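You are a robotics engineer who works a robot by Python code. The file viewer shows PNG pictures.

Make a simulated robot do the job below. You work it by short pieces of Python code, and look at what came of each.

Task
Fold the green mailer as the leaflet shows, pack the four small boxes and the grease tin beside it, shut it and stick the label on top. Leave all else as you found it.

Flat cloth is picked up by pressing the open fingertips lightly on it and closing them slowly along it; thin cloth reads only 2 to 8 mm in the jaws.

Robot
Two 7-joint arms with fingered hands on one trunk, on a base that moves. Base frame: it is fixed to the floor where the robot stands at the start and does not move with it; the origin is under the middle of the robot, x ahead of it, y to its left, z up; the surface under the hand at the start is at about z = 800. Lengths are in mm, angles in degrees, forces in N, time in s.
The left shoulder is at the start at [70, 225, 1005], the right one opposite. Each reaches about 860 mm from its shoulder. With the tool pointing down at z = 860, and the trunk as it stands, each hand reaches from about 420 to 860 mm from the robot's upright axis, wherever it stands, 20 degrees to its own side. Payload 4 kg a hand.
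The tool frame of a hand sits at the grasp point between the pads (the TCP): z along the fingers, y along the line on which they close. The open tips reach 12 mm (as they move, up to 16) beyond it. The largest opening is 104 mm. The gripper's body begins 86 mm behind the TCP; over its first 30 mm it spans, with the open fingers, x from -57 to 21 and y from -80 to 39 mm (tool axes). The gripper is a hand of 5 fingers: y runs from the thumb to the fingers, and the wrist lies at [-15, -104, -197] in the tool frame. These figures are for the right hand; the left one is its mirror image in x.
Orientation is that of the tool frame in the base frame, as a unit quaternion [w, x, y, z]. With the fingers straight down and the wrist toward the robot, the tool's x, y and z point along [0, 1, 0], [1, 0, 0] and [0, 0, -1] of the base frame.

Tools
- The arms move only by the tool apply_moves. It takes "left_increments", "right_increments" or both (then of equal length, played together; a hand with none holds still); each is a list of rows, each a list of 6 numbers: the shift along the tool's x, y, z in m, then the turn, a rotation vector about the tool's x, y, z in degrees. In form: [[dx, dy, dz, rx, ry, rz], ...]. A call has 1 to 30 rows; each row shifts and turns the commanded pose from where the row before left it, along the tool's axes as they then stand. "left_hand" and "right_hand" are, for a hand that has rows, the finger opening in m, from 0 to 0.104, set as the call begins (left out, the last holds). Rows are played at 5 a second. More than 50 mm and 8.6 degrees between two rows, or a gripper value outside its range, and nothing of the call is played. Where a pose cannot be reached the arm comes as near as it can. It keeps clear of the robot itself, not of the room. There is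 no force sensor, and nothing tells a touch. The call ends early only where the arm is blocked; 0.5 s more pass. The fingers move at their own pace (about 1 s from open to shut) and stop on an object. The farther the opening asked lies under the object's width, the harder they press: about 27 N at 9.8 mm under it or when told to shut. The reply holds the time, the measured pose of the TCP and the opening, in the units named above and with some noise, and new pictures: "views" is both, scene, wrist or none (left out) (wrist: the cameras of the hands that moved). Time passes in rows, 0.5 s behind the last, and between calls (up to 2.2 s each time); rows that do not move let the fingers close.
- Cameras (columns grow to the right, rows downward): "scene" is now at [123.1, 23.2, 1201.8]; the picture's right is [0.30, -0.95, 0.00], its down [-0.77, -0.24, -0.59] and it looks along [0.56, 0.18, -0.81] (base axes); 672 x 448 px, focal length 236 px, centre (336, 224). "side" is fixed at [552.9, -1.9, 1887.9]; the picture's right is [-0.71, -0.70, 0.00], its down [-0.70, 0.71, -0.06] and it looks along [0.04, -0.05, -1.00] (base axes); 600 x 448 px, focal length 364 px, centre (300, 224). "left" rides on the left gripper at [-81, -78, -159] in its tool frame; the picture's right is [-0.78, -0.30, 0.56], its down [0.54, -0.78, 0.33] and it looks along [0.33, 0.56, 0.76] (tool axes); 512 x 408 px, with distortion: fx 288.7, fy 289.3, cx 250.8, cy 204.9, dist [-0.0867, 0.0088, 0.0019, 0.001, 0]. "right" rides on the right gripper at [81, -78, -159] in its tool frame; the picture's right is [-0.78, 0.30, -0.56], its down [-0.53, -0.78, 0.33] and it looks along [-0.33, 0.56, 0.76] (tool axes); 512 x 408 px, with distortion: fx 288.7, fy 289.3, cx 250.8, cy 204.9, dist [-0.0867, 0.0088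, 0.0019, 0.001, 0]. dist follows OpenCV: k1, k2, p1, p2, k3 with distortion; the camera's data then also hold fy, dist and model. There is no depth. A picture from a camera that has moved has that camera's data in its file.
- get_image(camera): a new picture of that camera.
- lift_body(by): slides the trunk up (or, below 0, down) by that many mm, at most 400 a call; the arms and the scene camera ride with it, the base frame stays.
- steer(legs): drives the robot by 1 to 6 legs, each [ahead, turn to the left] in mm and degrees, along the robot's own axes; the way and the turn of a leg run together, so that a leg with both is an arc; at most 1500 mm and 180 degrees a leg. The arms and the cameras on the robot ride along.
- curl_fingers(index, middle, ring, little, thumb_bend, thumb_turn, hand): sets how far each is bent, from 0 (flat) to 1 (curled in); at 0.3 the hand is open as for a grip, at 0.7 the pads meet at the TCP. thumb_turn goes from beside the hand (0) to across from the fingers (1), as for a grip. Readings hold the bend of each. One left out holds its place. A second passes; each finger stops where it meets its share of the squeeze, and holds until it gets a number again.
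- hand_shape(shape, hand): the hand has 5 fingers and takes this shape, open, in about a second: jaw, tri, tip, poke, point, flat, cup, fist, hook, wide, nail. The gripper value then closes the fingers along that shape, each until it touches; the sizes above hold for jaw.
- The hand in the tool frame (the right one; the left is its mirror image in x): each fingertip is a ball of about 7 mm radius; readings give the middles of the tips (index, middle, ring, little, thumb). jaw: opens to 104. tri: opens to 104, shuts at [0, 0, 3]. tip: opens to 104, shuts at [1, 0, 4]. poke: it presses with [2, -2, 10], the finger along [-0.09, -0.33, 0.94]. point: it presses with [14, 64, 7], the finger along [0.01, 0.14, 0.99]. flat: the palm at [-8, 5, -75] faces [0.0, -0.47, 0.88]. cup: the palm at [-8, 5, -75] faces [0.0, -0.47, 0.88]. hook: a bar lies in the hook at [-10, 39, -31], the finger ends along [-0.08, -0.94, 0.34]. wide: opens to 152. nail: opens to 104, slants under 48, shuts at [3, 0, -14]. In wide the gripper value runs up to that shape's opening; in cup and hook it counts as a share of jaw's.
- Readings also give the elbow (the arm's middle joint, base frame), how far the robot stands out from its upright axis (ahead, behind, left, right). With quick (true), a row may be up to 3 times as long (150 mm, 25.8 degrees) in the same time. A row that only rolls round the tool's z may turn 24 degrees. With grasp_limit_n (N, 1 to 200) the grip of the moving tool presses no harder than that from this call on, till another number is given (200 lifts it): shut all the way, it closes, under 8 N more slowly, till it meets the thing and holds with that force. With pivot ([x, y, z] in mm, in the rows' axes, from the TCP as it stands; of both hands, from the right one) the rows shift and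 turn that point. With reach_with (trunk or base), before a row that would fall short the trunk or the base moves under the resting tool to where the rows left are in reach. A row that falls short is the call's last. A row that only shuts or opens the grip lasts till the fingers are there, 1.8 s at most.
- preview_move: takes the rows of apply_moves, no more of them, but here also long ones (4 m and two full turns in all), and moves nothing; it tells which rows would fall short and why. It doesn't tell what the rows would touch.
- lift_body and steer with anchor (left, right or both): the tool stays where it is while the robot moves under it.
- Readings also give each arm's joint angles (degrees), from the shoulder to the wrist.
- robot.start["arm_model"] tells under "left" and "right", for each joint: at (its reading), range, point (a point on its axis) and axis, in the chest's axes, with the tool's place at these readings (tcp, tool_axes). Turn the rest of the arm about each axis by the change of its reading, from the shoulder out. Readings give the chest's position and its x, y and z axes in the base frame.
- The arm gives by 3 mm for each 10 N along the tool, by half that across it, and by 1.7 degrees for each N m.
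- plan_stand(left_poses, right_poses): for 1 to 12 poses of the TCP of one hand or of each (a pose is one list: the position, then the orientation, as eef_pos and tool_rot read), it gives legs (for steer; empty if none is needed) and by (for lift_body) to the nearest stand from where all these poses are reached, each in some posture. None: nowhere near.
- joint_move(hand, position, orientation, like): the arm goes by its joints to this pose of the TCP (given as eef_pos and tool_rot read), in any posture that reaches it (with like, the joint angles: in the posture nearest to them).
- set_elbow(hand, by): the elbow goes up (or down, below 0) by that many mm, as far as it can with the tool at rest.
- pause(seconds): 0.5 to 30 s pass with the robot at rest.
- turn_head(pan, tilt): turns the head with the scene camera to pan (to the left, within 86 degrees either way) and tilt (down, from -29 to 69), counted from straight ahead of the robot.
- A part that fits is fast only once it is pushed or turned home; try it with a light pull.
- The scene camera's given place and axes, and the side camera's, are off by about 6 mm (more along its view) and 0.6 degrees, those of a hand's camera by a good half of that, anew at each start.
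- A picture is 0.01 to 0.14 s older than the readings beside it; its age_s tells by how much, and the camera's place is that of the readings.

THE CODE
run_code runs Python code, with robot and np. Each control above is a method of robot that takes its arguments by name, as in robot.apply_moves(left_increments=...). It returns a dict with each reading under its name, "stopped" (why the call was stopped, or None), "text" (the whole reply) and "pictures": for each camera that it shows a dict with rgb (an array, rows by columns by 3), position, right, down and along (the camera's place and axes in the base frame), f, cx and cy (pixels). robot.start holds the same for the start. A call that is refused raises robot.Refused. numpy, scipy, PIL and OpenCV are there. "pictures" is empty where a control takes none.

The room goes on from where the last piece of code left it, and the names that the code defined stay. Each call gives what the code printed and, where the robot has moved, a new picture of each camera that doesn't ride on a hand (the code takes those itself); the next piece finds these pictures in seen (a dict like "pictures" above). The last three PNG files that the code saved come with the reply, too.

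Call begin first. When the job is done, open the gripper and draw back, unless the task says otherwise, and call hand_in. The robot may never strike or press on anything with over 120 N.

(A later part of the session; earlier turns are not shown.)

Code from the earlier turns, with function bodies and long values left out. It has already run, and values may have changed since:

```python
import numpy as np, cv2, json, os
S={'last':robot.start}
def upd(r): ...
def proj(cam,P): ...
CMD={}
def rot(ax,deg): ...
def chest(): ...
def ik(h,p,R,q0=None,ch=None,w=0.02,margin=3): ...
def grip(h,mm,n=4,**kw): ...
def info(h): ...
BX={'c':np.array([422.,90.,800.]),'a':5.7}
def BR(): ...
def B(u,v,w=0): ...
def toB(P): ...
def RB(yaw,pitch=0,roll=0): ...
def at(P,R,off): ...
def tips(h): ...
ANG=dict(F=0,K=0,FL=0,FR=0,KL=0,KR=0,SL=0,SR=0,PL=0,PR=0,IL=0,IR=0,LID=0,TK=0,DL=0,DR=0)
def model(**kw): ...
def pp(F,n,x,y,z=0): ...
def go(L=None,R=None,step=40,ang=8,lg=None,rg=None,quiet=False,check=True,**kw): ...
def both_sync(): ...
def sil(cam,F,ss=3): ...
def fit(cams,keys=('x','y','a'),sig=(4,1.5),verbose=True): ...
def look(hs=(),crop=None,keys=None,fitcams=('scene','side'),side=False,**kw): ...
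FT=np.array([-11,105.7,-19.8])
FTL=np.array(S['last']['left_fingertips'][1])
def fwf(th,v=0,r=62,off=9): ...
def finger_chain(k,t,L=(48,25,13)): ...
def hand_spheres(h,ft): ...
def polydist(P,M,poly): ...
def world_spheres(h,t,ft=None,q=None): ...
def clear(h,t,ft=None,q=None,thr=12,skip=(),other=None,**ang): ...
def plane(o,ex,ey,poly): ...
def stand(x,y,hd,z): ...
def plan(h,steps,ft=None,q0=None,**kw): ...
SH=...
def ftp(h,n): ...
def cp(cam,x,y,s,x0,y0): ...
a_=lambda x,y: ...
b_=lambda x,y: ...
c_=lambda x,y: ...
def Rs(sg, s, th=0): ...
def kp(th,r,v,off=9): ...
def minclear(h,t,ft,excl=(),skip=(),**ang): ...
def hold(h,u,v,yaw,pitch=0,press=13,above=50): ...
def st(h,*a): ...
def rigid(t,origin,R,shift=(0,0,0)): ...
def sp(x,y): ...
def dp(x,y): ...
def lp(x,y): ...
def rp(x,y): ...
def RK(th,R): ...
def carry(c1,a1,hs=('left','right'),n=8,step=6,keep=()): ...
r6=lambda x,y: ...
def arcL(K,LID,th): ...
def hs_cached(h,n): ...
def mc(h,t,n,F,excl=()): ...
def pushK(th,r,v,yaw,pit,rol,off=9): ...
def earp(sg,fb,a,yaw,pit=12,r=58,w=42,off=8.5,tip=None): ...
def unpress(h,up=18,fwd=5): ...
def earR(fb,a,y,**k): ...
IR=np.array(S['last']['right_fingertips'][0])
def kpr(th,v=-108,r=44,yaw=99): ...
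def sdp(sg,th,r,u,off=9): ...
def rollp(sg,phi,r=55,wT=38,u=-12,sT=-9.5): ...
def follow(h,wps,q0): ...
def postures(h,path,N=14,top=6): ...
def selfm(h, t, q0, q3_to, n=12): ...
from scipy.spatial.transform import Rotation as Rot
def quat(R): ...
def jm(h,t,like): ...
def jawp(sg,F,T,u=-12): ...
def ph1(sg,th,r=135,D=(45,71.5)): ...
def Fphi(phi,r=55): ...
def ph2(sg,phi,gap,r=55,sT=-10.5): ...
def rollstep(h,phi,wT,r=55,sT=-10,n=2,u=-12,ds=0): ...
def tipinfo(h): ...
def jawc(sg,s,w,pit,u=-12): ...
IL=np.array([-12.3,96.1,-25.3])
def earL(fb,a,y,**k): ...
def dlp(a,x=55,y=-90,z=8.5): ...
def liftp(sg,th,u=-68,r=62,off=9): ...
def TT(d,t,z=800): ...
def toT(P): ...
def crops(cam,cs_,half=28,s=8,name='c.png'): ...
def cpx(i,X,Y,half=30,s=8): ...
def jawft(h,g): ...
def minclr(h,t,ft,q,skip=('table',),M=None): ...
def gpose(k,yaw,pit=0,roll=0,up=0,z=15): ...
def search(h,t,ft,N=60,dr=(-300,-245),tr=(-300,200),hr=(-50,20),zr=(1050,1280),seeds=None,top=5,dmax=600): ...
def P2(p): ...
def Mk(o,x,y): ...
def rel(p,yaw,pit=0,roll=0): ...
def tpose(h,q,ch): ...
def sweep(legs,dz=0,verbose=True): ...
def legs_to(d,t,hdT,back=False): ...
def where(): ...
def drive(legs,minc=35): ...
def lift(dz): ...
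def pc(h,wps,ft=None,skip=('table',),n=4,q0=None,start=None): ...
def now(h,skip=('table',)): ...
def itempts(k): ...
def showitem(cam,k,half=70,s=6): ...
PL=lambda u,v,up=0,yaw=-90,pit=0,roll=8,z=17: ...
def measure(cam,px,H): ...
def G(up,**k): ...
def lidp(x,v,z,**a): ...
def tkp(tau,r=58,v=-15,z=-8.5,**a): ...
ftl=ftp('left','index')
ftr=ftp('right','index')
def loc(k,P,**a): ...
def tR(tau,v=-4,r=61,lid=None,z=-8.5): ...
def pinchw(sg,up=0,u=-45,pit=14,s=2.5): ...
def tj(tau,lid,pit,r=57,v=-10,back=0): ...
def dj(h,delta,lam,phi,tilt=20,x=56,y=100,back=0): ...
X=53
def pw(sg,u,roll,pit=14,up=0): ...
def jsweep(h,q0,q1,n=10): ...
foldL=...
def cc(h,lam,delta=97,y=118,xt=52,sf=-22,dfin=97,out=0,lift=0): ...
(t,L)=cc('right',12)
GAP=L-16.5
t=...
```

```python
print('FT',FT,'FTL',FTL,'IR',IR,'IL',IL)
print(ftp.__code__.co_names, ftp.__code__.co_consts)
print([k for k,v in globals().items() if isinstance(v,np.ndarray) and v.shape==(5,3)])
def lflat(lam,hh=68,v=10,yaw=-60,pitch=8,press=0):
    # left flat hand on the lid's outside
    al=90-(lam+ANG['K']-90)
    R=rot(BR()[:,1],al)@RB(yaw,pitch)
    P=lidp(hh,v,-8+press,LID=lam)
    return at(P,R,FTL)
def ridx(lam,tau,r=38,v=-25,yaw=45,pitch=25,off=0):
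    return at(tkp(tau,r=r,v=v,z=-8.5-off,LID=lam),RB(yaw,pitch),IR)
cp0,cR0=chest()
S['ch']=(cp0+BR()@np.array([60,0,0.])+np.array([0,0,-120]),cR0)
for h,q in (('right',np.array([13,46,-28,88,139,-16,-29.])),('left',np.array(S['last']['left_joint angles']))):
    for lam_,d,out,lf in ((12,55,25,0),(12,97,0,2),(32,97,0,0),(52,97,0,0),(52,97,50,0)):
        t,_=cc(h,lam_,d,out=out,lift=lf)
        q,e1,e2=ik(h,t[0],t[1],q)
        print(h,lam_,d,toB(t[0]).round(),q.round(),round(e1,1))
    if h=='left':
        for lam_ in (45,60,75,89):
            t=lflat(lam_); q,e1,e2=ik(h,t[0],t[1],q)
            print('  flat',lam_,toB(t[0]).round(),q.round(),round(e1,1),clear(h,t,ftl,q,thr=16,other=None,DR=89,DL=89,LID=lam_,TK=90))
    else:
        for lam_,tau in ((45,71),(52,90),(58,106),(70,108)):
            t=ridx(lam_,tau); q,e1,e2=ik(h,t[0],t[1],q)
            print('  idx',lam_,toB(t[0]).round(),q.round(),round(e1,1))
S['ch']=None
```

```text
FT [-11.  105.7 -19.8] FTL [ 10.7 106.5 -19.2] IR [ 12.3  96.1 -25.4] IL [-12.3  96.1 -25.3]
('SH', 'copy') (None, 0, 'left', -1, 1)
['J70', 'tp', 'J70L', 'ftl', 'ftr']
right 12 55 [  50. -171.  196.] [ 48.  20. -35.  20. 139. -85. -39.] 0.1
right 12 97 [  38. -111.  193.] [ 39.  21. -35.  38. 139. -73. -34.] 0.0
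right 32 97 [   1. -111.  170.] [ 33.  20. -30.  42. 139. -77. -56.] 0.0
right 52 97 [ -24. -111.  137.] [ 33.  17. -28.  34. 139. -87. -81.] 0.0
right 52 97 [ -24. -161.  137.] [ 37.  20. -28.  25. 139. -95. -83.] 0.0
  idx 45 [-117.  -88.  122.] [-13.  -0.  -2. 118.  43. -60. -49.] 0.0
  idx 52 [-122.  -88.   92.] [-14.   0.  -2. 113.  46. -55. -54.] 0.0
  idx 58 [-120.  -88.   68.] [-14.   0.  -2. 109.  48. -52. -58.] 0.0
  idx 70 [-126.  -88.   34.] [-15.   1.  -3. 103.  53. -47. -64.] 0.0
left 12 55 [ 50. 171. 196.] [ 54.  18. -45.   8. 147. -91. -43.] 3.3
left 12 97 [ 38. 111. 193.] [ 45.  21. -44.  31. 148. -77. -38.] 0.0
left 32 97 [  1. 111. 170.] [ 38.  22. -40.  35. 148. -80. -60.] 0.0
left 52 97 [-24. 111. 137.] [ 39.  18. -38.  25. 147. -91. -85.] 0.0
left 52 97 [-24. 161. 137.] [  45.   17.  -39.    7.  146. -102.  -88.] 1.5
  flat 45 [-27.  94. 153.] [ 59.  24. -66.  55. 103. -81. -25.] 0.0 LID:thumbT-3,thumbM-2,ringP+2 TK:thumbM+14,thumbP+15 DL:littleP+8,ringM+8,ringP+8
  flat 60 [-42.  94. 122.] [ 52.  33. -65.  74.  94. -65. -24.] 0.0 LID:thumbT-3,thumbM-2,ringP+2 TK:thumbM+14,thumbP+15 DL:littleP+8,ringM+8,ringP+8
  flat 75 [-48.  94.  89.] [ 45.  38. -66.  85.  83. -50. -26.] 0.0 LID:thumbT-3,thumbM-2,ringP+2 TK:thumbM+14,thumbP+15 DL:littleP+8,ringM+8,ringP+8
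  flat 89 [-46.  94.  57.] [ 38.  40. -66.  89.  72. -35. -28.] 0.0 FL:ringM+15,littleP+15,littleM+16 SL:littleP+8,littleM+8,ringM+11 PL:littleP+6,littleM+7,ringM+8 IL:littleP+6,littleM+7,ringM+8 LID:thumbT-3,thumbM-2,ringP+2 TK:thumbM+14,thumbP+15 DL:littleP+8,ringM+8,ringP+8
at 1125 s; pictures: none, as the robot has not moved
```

```python
print(SH.keys()); flL=ftp('left','flat'); print(flL)
def test(ch):
    S['ch']=ch
    for h,q in (('right',np.array([13,46,-28,88,139,-16,-29.])),('left',np.array(S['last']['left_joint angles']))):
        for lam_,d,out,lf in ((12,55,25,0),(12,97,0,2),(32,97,0,0),(52,97,0,0),(52,97,50,0)):
            t,_=cc(h,lam_,d,out=out,lift=lf)
            q,e1,e2=ik(h,t[0],t[1],q,ch=ch)
            print(h,lam_,d,toB(t[0]).round(),q.round(),round(e1,1))
        if h=='left':
            for lam_ in (45,60,75,89):
                t=lflat(lam_); q,e1,e2=ik(h,t[0],t[1],q,ch=ch)
                print('  flat',lam_,toB(t[0]).round(),q.round(),round(e1,1),clear(h,t,flL,q,thr=16,other=None,DR=89,DL=89,LID=lam_,TK=90))
        else:
            for lam_,tau in ((45,71),(52,90),(58,106),(70,108)):
                t=ridx(lam_,tau); q,e1,e2=ik(h,t[0],t[1],q,ch=ch)
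                print('  idx',lam_,toB(t[0]).round(),q.round(),round(e1,1),clear(h,t,ftr,q,thr=16,other=None,DR=89,DL=89,LID=lam_,TK=tau))
    S['ch']=None
test((cp0+BR()@np.array([60,0,0.])+np.array([0,0,-120]),cR0))
```

```text
dict_keys(['flat', 'jaw104', 'thumbscoop', 'index', 'nail60', 'nail45', 'point'])
[[-12.5  96.  -23.5]
 [ 10.9 105.7 -19.8]
 [ 32.8  97.8 -23.5]
 [ 55.   74.  -34. ]
 [-40.4  56.4 -46.5]]
right 12 55 [  50. -171.  196.] [ 32.  43. -34.  76. 147. -61. -17.] 0.0
right 12 97 [  38. -111.  193.] [ 31.  40. -37.  83. 144. -52. -16.] 0.0
right 32 97 [   1. -111.  170.] [ 22.  38. -29.  86. 143. -56. -38.] 0.0
right 52 97 [ -24. -111.  137.] [ 16.  34. -24.  84. 142. -65. -61.] 0.0
right 52 97 [ -24. -161.  137.] [ 16.  37. -21.  80. 145. -71. -62.] 0.0
  idx 45 [-117.  -88.  122.] [-12.  10.  -6. 141.  40. -71. -25.] 6.8 TK:indexT+0,ringP+1,middleP+2
  idx 52 [-122.  -88.   92.] [-18.  10.  -7. 140.  37. -65. -29.] 0.0 TK:indexT-1,indexM+8,ringP+12
  idx 58 [-120.  -88.   68.] [-20.  10.  -8. 137.  38. -60. -32.] 0.0 TK:indexT-1,indexM+8
  idx 70 [-126.  -88.   34.] [-23.  11.  -8. 132.  40. -54. -37.] 0.0 F:indexT+10,littleP+13,indexM+13 FR:littleP+13,littleM+15 SR:littleP+13 TK:indexT-1,indexM+6
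left 12 55 [ 50. 171. 196.] [ 35.  43. -36.  72. 148. -65. -18.] 0.0
left 12 97 [ 38. 111. 193.] [ 33.  41. -38.  80. 146. -55. -17.] 0.0
left 32 97 [  1. 111. 170.] [ 24.  39. -31.  83. 146. -60. -39.] 0.0
left 52 97 [-24. 111. 137.] [ 18.  35. -26.  81. 145. -68. -62.] 0.0
left 52 97 [-24. 161. 137.] [ 18.  38. -23.  76. 147. -74. -63.] 0.0
  flat 45 [-27.  94. 153.] [ 56.  34. -51.  85.  99. -90.  -2.] 0.0 LID:middleT+0,indexT+2,ringT+3
  flat 60 [-42.  94. 122.] [ 49.  40. -50. 100.  89. -78.  -5.] 0.0 LID:middleT+0,indexT+2,ringT+3
  flat 75 [-48.  94.  89.] [ 41.  45. -50. 111.  76. -65.  -7.] 0.0 LID:middleT+0,indexT+2,ringT+3
  flat 89 [-46.  94.  57.] [ 32.  48. -51. 117.  62. -52. -10.] 0.0 LID:middleT+0,indexT+2,ringT+3
at 1125 s; pictures: none, as the robot has not moved
```

```python
pR,RR=CMD['right']
go(R=[(pR+np.array([0,0,3.5]),RR)],step=3.5,quiet=True)
grip('right',34,n=4)
up1=(pR+np.array([0,0,30.]),RR); up2=(pR+np.array([0,0,60.])+BR()@np.array([-6,0,0]),RR); up3=(pR+np.array([0,0,68.])+BR()@np.array([-16,-10,0]),RR)
w3=dj('right',60,9,57,25,x=X,y=103,back=80)
mid=(B(-75,-185,165),Rot.from_matrix([RR,w3[1]]).mean().as_matrix())
pc('right',[up1,up2,up3,mid,w3],ft=jawft('right',34))
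go(R=[up1,up2],step=14,quiet=True)
go(R=[up3,mid,w3],step=25,ang=8)
look(hs=('left','right'),keys=('x','y','a','LID'))
```

```text
[ 123. -138.  882.] [  74   44 -118   87  -17   22   58] IKerr 0.0 9 IR:indexT
[ 117. -138.  912.] [  80   46 -122   92  -17   21   61] IKerr 0.0 10 PR:indexT
[ 106. -147.  920.] [  82   48 -123   96  -18   21   61] IKerr 0.0 26 SR:thumbT
[  95. -194.  965.] [ 14  62 -57 104  52  23  22] IKerr 0.0 19 DR:littleM
[ 121. -197. 1000.] [ -4  37 -40 118 126  55 -21] IKerr 0.0 45 DR:indexT
right B [ -49.1 -186.8  199.6] err [-0.5 -1.1 -0.1] 0.3 gap 33.0 q [-12  25 -26 118 126  43 -33]
fit {'x': 478.2, 'y': 92.1, 'a': 6.3, 'LID': 12.7}
at 1133 s; pictures: scene, side, a.png, b.png
```

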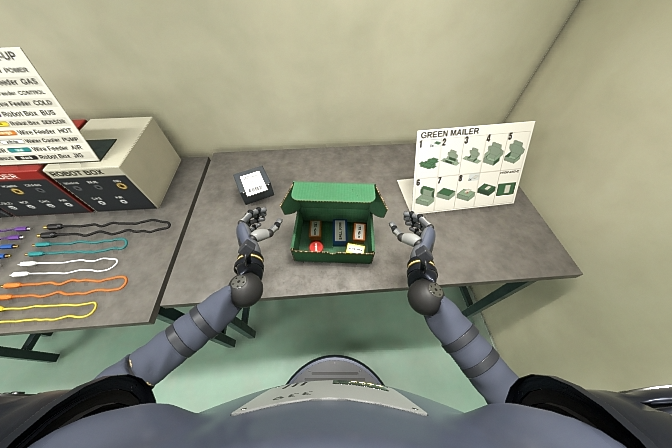

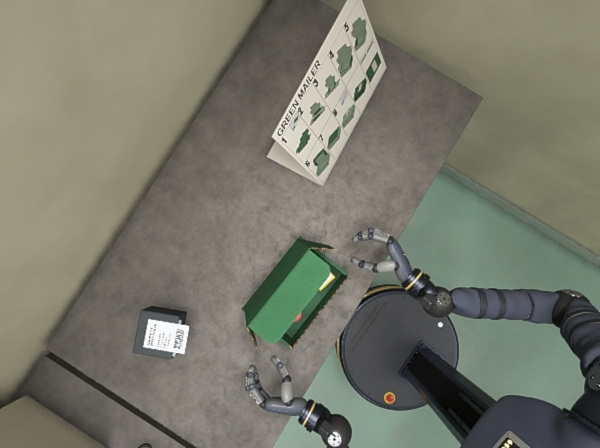

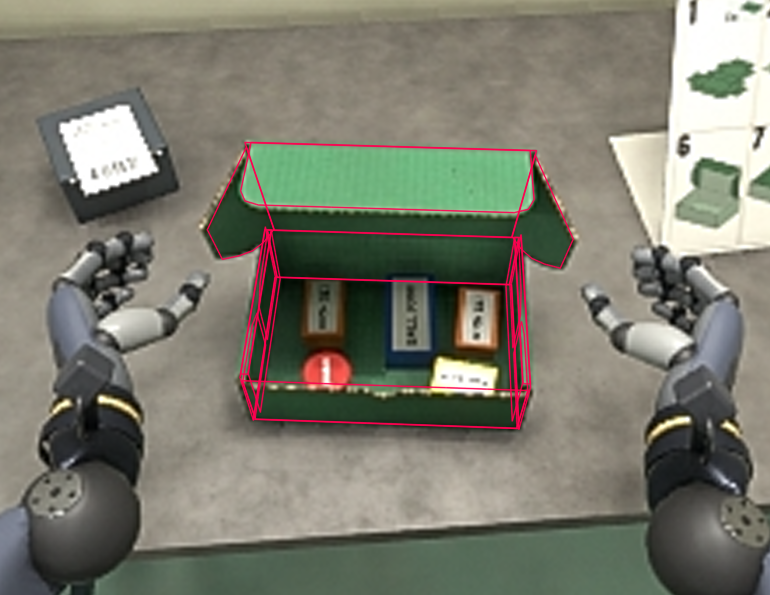

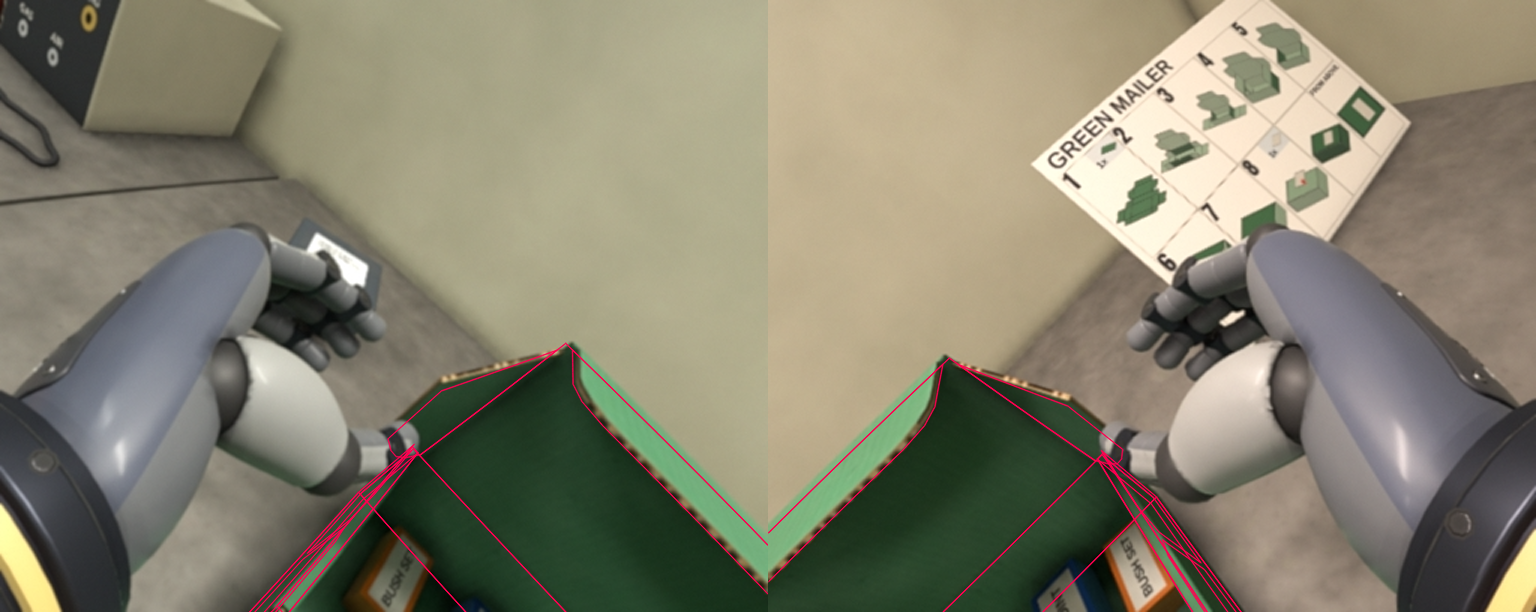

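```python
preC={h:cc(h,12.5,55,out=50)[0] for h in ('left','right')}
def halfway(a,b,off=(0,0,0)):
    return ((a[0]+b[0])/2+BR()@np.array(off,float),Rot.from_matrix([a[1],b[1]]).mean().as_matrix())
hw={h:halfway(CMD[h],preC[h],(0,(25 if h=='left' else -25),0)) for h in preC}
for h in preC: pc(h,[hw[h],preC[h]],ft=jawft(h,GAP))
go(L=[hw['left']],R=[hw['right']],lg=GAP,rg=GAP,step=25,ang=8)
upd(robot.steer(legs=[[72,0]],anchor='both')); print(S['last']['stopped'])
upd(robot.lift_body(by=-110,anchor='both')); print(S['last']['stopped'])
both_sync()
print(chest()[0],S['last']['robot x, y, heading'])
go(L=[preC['left']],R=[preC['right']],step=20,ang=7)
look(hs=('left','right'),keys=('x','y','a','LID'))
fit([S['im']['scene'],S['im']['side'],S['im']['left'],S['im']['right']],keys=('x','y','a','LID','DL','DR','TK'))
```

```text
[220. 187. 994.] [ 35  58 -73  87  56  28  84] IKerr 0.0 31 DL:thumbT
[264. 167. 996.] [ 57  21 -97   7  17  91 134] IKerr 9.4 44 DL:thumbT
[ 166. -234.  998.] [  0  37 -15  92 137 -20 -24] IKerr 0.0 39 DR:thumbT
[ 216. -221.  996.] [ 49  21 -29  14 134 -90 -41] IKerr 0.1 45 DR:thumbT
left B [  2.9 209.7 193.1] err [-0.3 -0.2 -1. ] 0.4 gap 48.0 q [  3  25  -2  86 111 -35  -8]
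right B [   2.  -216.1  197.7] err [ 1.2 -1.3 -0. ] 0.3 gap 46.6 q [  0  36 -13  92 133 -21 -21]
None
None
[  -2.7   17.7 1214.6] [-4.1, 18.5, 8.2]
left B [ 49.5 198.3 195.4] err [ 0.3  2.5 -0.3] 0.2 gap 48.0 q [ 28  31 -10  67 125 -80 -10]
right B [  49.7 -195.6  197.2] err [0.5 0.3 1.5] 0.2 gap 46.6 q [ 24  41 -21  77 139 -66 -14]
fit {'x': 477.9, 'y': 92.5, 'a': 6.2, 'LID': 12.6}
fit {'x': 475.8, 'y': 91.4, 'a': 6.4, 'LID': 12.1, 'DL': 59.7, 'DR': 59.6, 'TK': 69.0}
at 1142 s; pictures: scene, side, a.png, b.png
```

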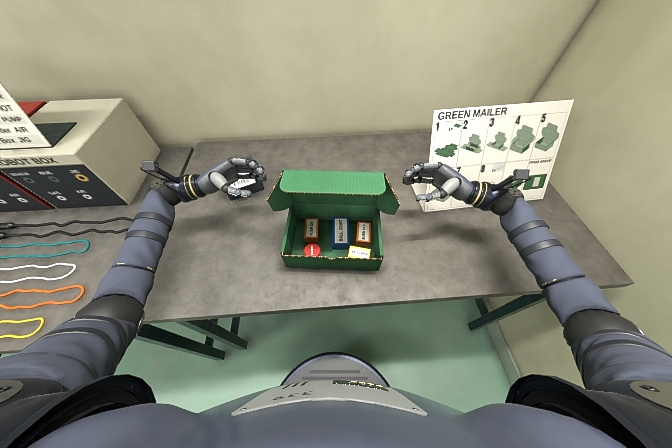

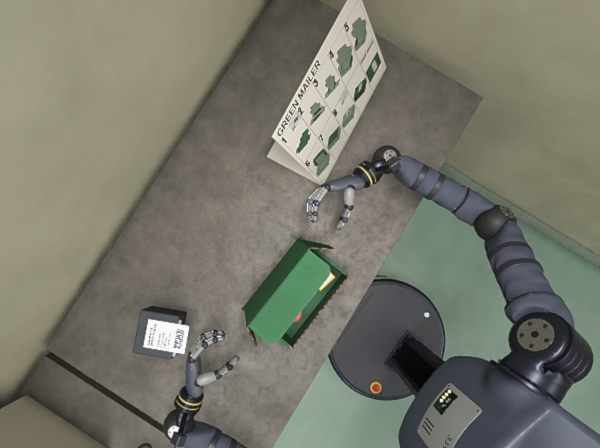

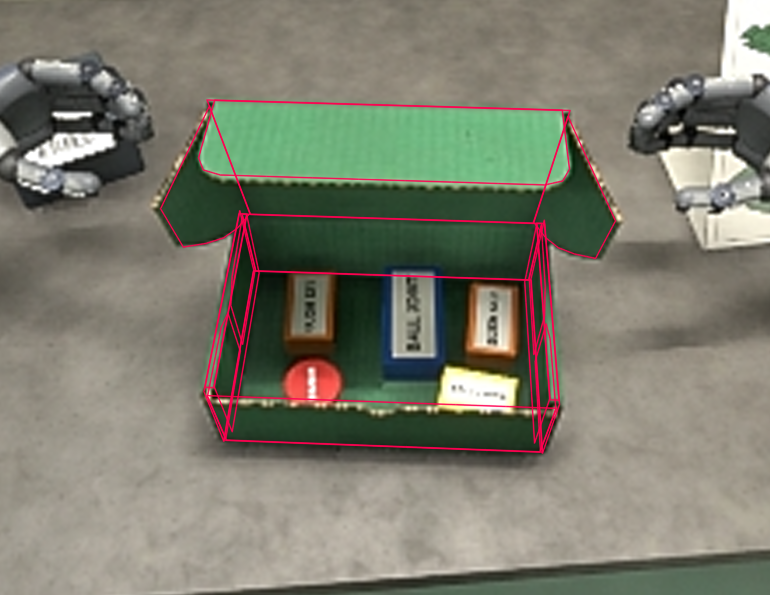

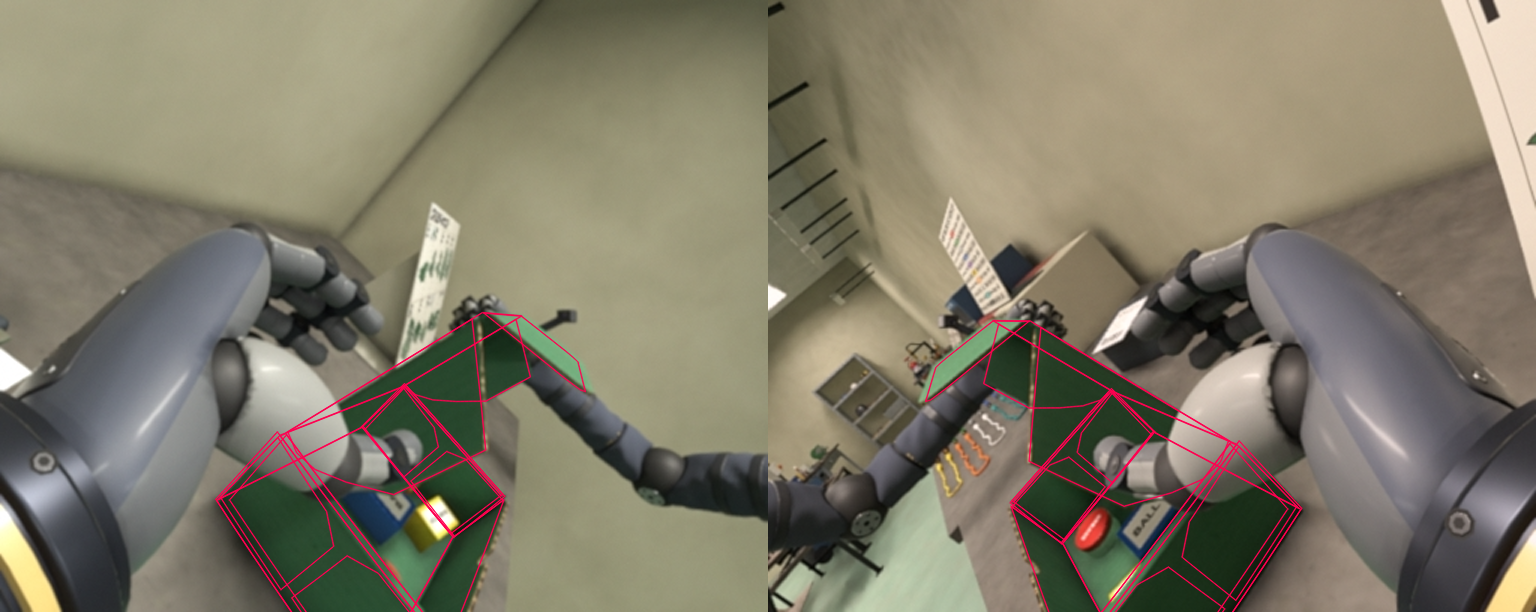

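```python
BX['c']=np.array([476.3,91.7,800.]); BX['a']=6.3
lam=12.2
def both(fn,lst,**kw):
    go(L=[fn('left',*a) for a in lst],R=[fn('right',*a) for a in lst],**kw)
C=lambda h,lm,d=97,out=0,lf=0: cc(h,lm,d,out=out,lift=lf)[0]
both(C,[(lam,55,20,0),(lam,55,0,0)],step=15,quiet=True)
both(C,[(lam,65,0,1),(lam,75,0,2),(lam,86,0,2.5),(lam,97,0,2.5)],step=5)
def tl():
    for h in ('left','right'):
        T=tips(h); print(h,'idx(lid)',loc('LID',T[0]).round(1),'thumb(lid)',loc('LID',T[4]).round(1))
tl()
look(hs=('left','right'),DL=96,DR=96)
fit([S['im']['scene'],S['im']['side'],S['im']['left'],S['im']['right']],keys=('x','y','a','LID','DL','DR'))
tl()
```

```text
left B [ 38.4 110.9 192.9] err [ 0.3 -0.2 -0.2] 0.3 gap 49.1 q [ 24  27 -15  80 121 -69  -6]
right B [  39.5 -111.8  192.9] err [ 1.4 -0.7 -0.2] 0.1 gap 48.6 q [ 23  37 -26  86 134 -54 -12]
left idx(lid) [123.7  95.8  -8.9] thumb(lid) [117.4 121.4  49.2]
right idx(lid) [123.7 -96.5 -10.2] thumb(lid) [ 117.2 -120.2   48.8]
fit {'x': 473.8, 'y': 93.8, 'a': 5.9, 'LID': 13.0, 'DL': 97.2, 'DR': 88.6}
left idx(lid) [123.2  93.9 -12.3] thumb(lid) [117.8 119.2  46.1]
right idx(lid) [122.8 -98.3 -15. ] thumb(lid) [ 117.2 -122.4   43.9]
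at 1147 s; pictures: scene, side, a.png, b.png
```

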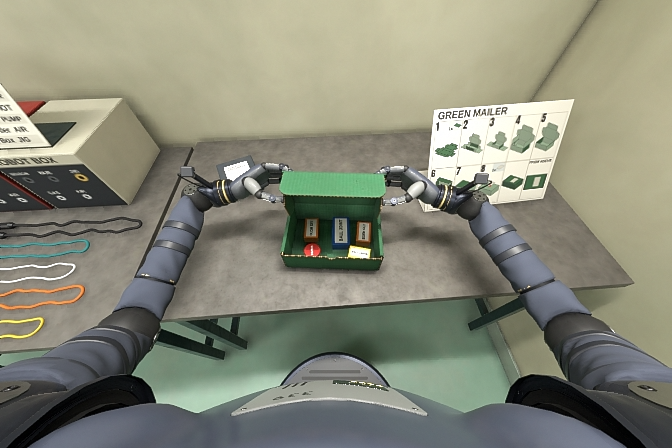

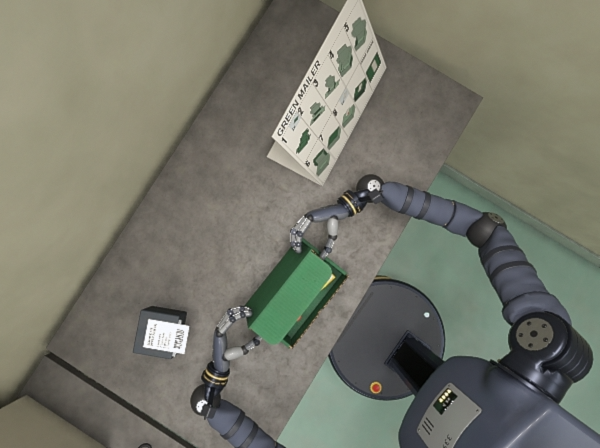

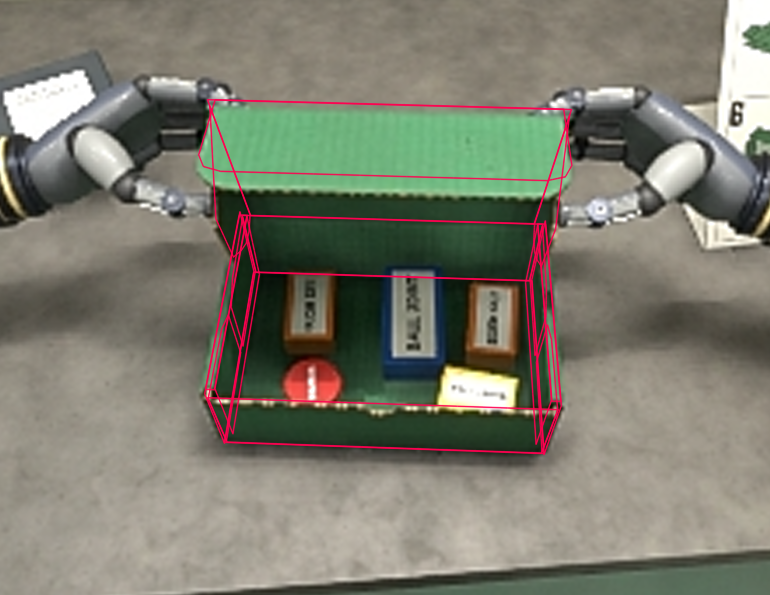

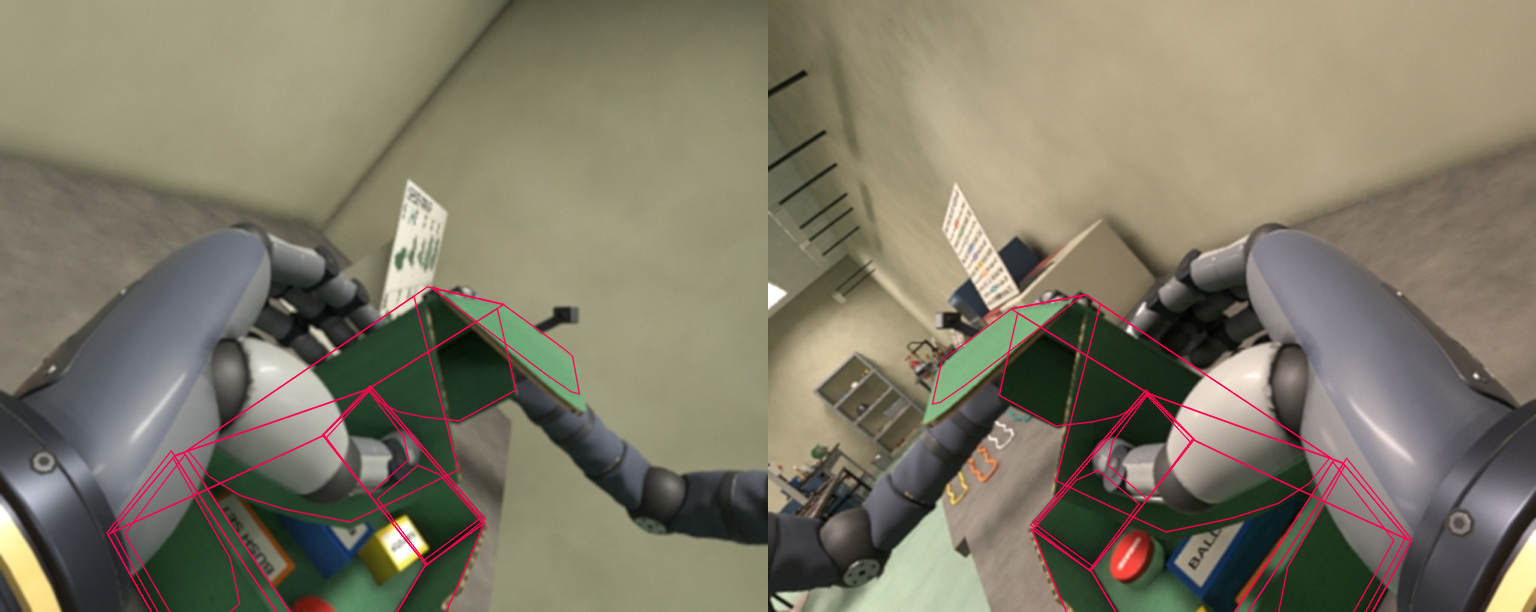

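```python
from PIL import Image
BX['c']=np.array([476.3,91.7,800.]); BX['a']=6.3; ANG.update(LID=13.5,DL=96,DR=96,TK=72)
im=S['im']['scene']['rgb']
Image.fromarray(im[160:280,260:410]).resize((1200,960),Image.BICUBIC).save('a.png')
for key,sg in (('DL',-1),('DR',1)):
    for d in (86,90,96,102):
        M_=model(**{key:d})
        print(key,d,[ ((np.array(proj(S['im']['scene'],pp(M_,key,x,sg*y,0))).ravel()[:2]-[260,160]+0.5)*8).round() for x,y in ((71,132),(71,72),(52,42),(35,20))])
L_=S['im']['left']['rgb']; R_=S['im']['right']['rgb']
Image.fromarray(np.hstack([L_[170:408,100:420],R_[170:408,90:410]])).resize((1600,595),Image.BICUBIC).save('b.png')
```

```text
DL 86 [array([153., 359.]), array([198., 441.]), array([227., 424.]), array([249., 405.])]
DL 90 [array([170., 360.]), array([213., 442.]), array([238., 425.]), array([256., 405.])]
DL 96 [array([196., 360.]), array([237., 441.]), array([254., 424.]), array([266., 405.])]
DL 102 [array([222., 357.]), array([261., 439.]), array([271., 422.]), array([277., 404.])]
DR 86 [array([1016.,  385.]), array([979., 465.]), array([957., 446.]), array([942., 426.])]
DR 90 [array([999., 385.]), array([963., 465.]), array([946., 446.]), array([935., 426.])]
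DR 96 [array([972., 383.]), array([939., 463.]), array([930., 445.]), array([924., 425.])]
DR 102 [array([946., 378.]), array([916., 459.]), array([914., 442.]), array([914., 423.])]
at 1147 s; pictures: a.png, b.png
```

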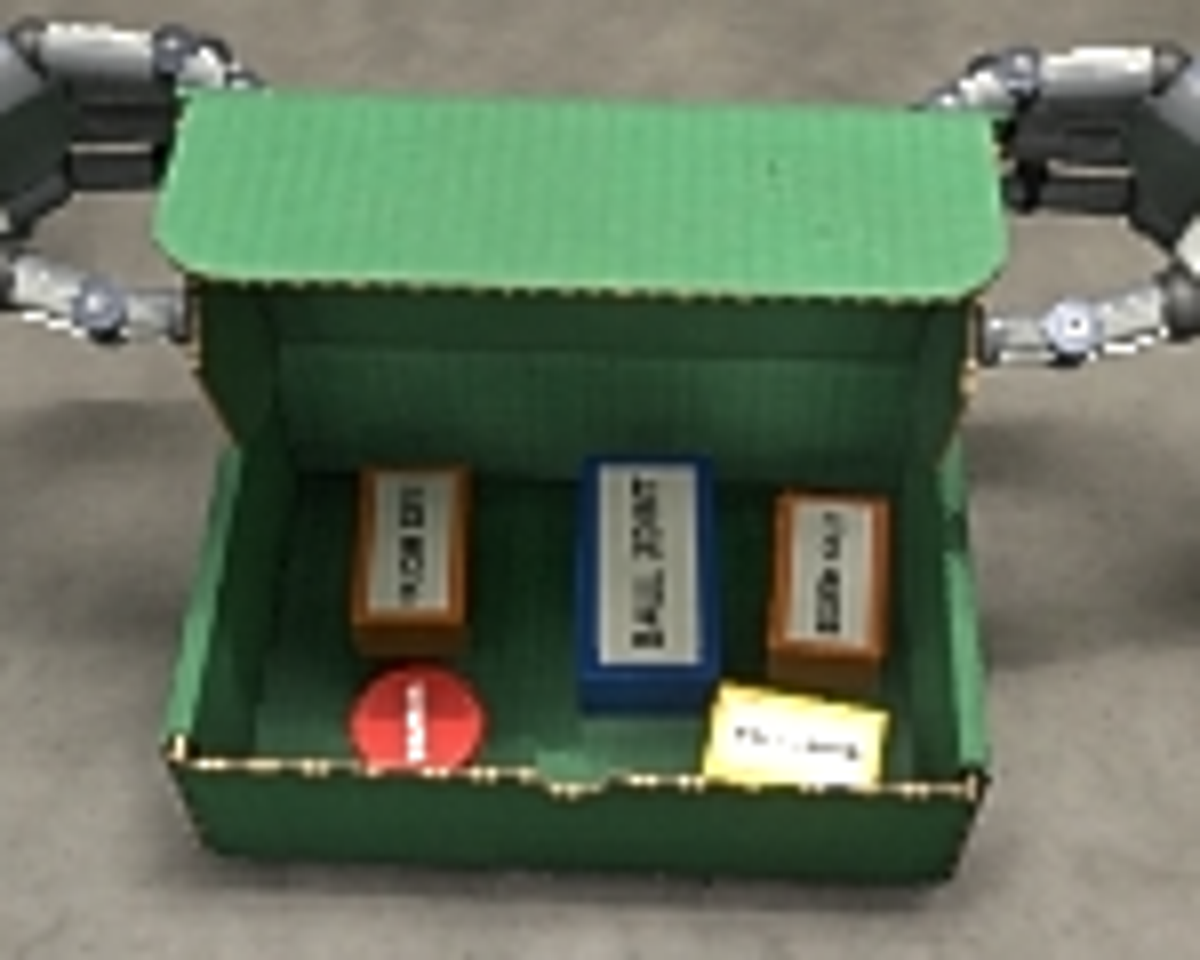

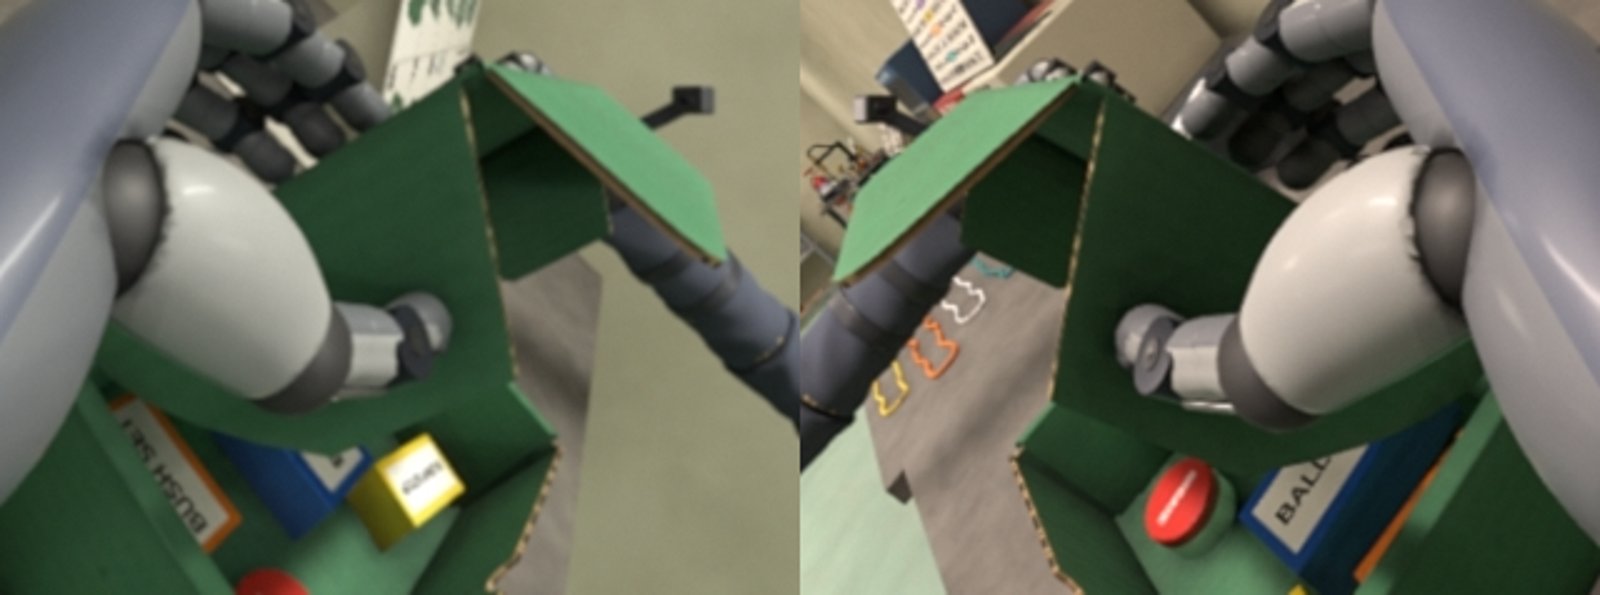

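```python
both(C,[(l_,97,0,2) for l_ in (16,20,24,28,32)],step=4,ang=2)
look(hs=('left','right'),LID=32,DL=96,DR=96,TK=72,keys=('x','y','a','LID'))
tl()
Image.fromarray(S['im']['scene']['rgb'][160:280,260:410]).resize((1200,960),Image.BICUBIC).save('c.png')
```

```text
left B [  2.1 112.1 170.4] err [-0.7  1.1 -0.7] 0.5 gap 48.7 q [ 17  24  -9  82 123 -73 -28]
right B [   2.1 -111.5  172.2] err [-0.8 -0.4  1.1] 0.3 gap 47.6 q [ 15  34 -20  89 135 -59 -35]
fit {'x': 475.7, 'y': 92.3, 'a': 6.5, 'LID': 32.6}
left idx(lid) [123.2  96.4  -9.3] thumb(lid) [117.9 119.6  48.8]
right idx(lid) [125.4 -96.9  -9.9] thumb(lid) [ 119.8 -120.    49.1]
at 1150 s; pictures: scene, side, a.png, b.png, c.png
```

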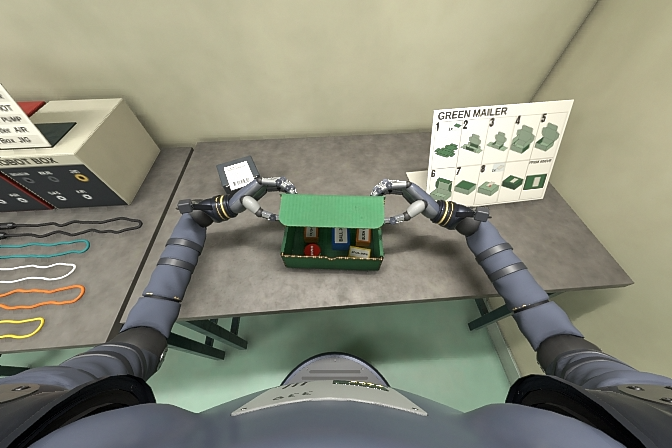

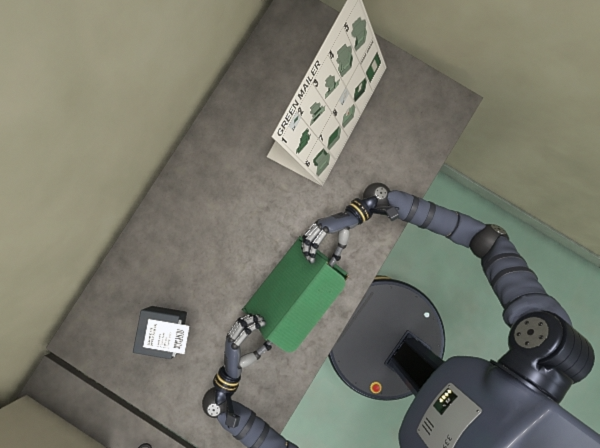

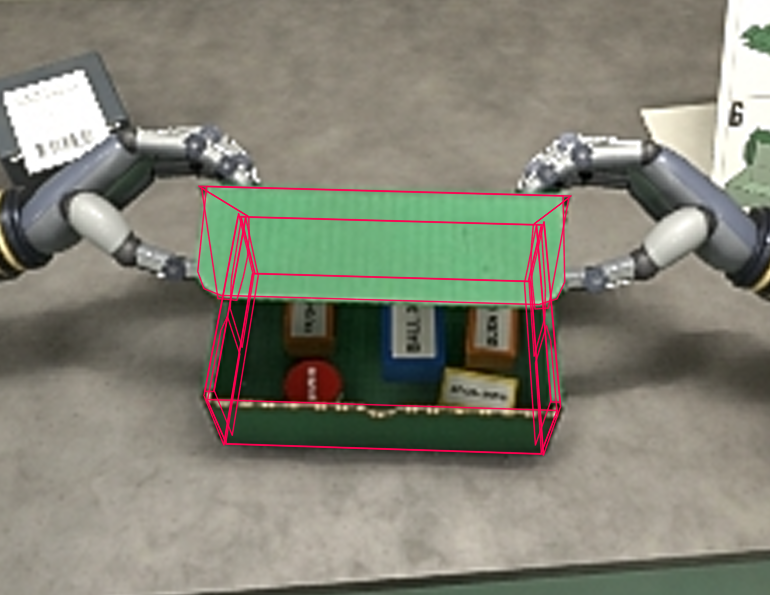

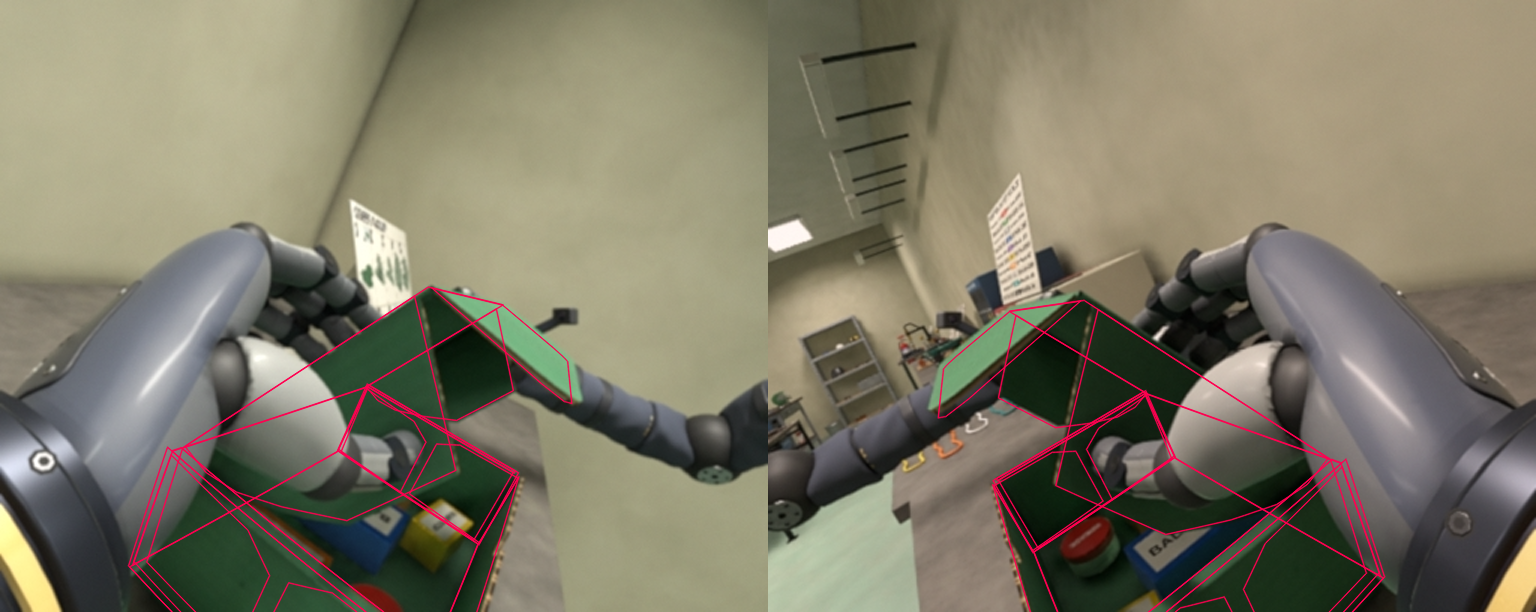

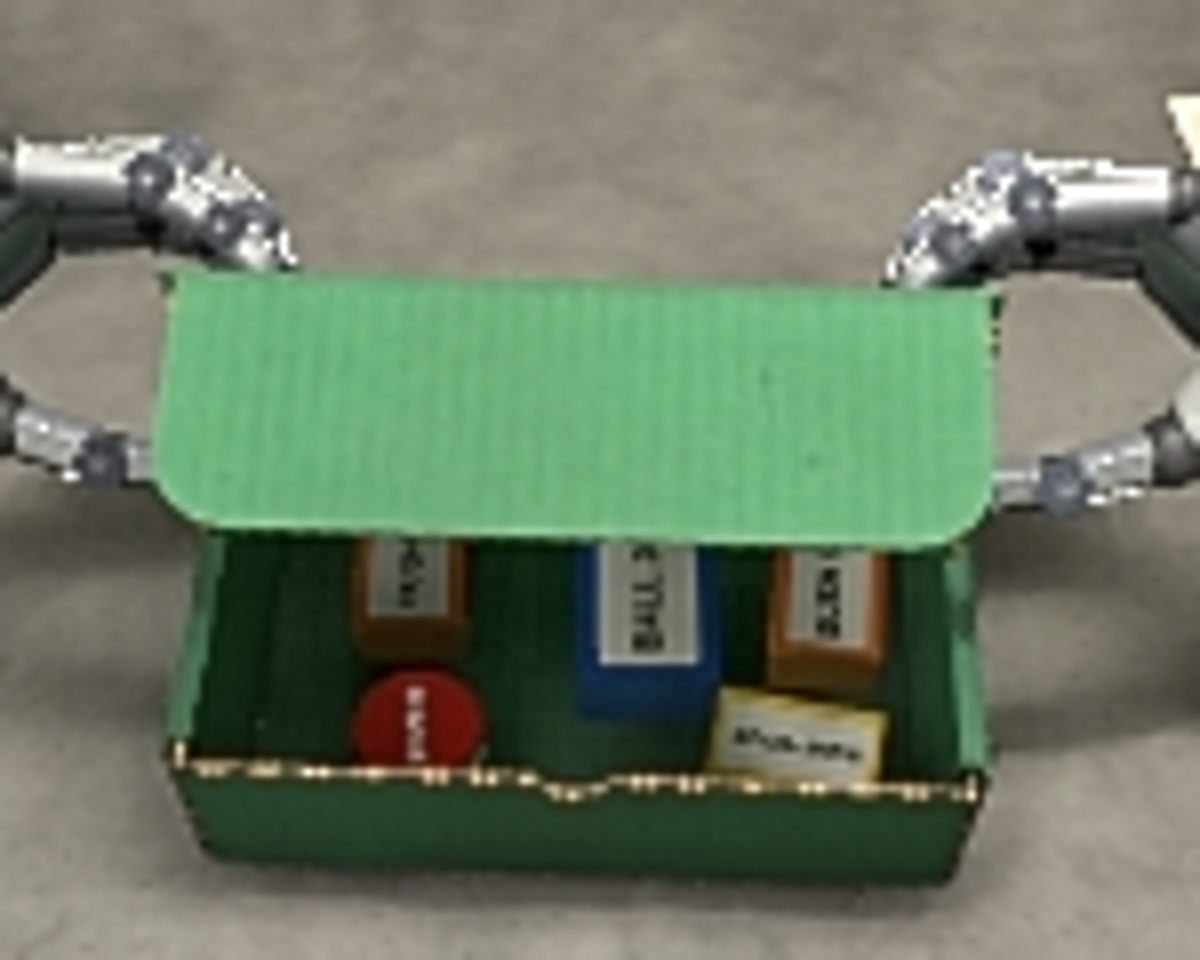

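```python
both(C,[(l_,97,0,2) for l_ in (36,40,44,48,52)],step=4,ang=2)
look(hs=('left','right'),LID=52.5,DL=96,DR=96,TK=72,keys=('x','y','a','LID'))
tl()
L_=S['im']['left']['rgb']; R_=S['im']['right']['rgb']
Image.fromarray(np.hstack([L_[170:408,100:420],R_[170:408,90:410]])).resize((1600,595),Image.BICUBIC).save('c.png')
```

```text
left B [-23.3 111.4 137.9] err [-0.6  0.3 -0.4] 0.4 gap 48.5 q [ 13  20  -5  80 123 -81 -52]
right B [ -23.4 -113.6  137.7] err [-0.8 -2.5 -0.6] 0.5 gap 48.1 q [ 10  28 -15  86 134 -68 -58]
fit {'x': 474.9, 'y': 93.1, 'a': 6.9, 'LID': 53.7}
left idx(lid) [122.9  95.4 -12. ] thumb(lid) [118.5 118.9  46.1]
right idx(lid) [123.3 -98.8 -12.4] thumb(lid) [ 120.5 -122.8   47.5]
at 1154 s; pictures: scene, side, a.png, b.png, c.png
```

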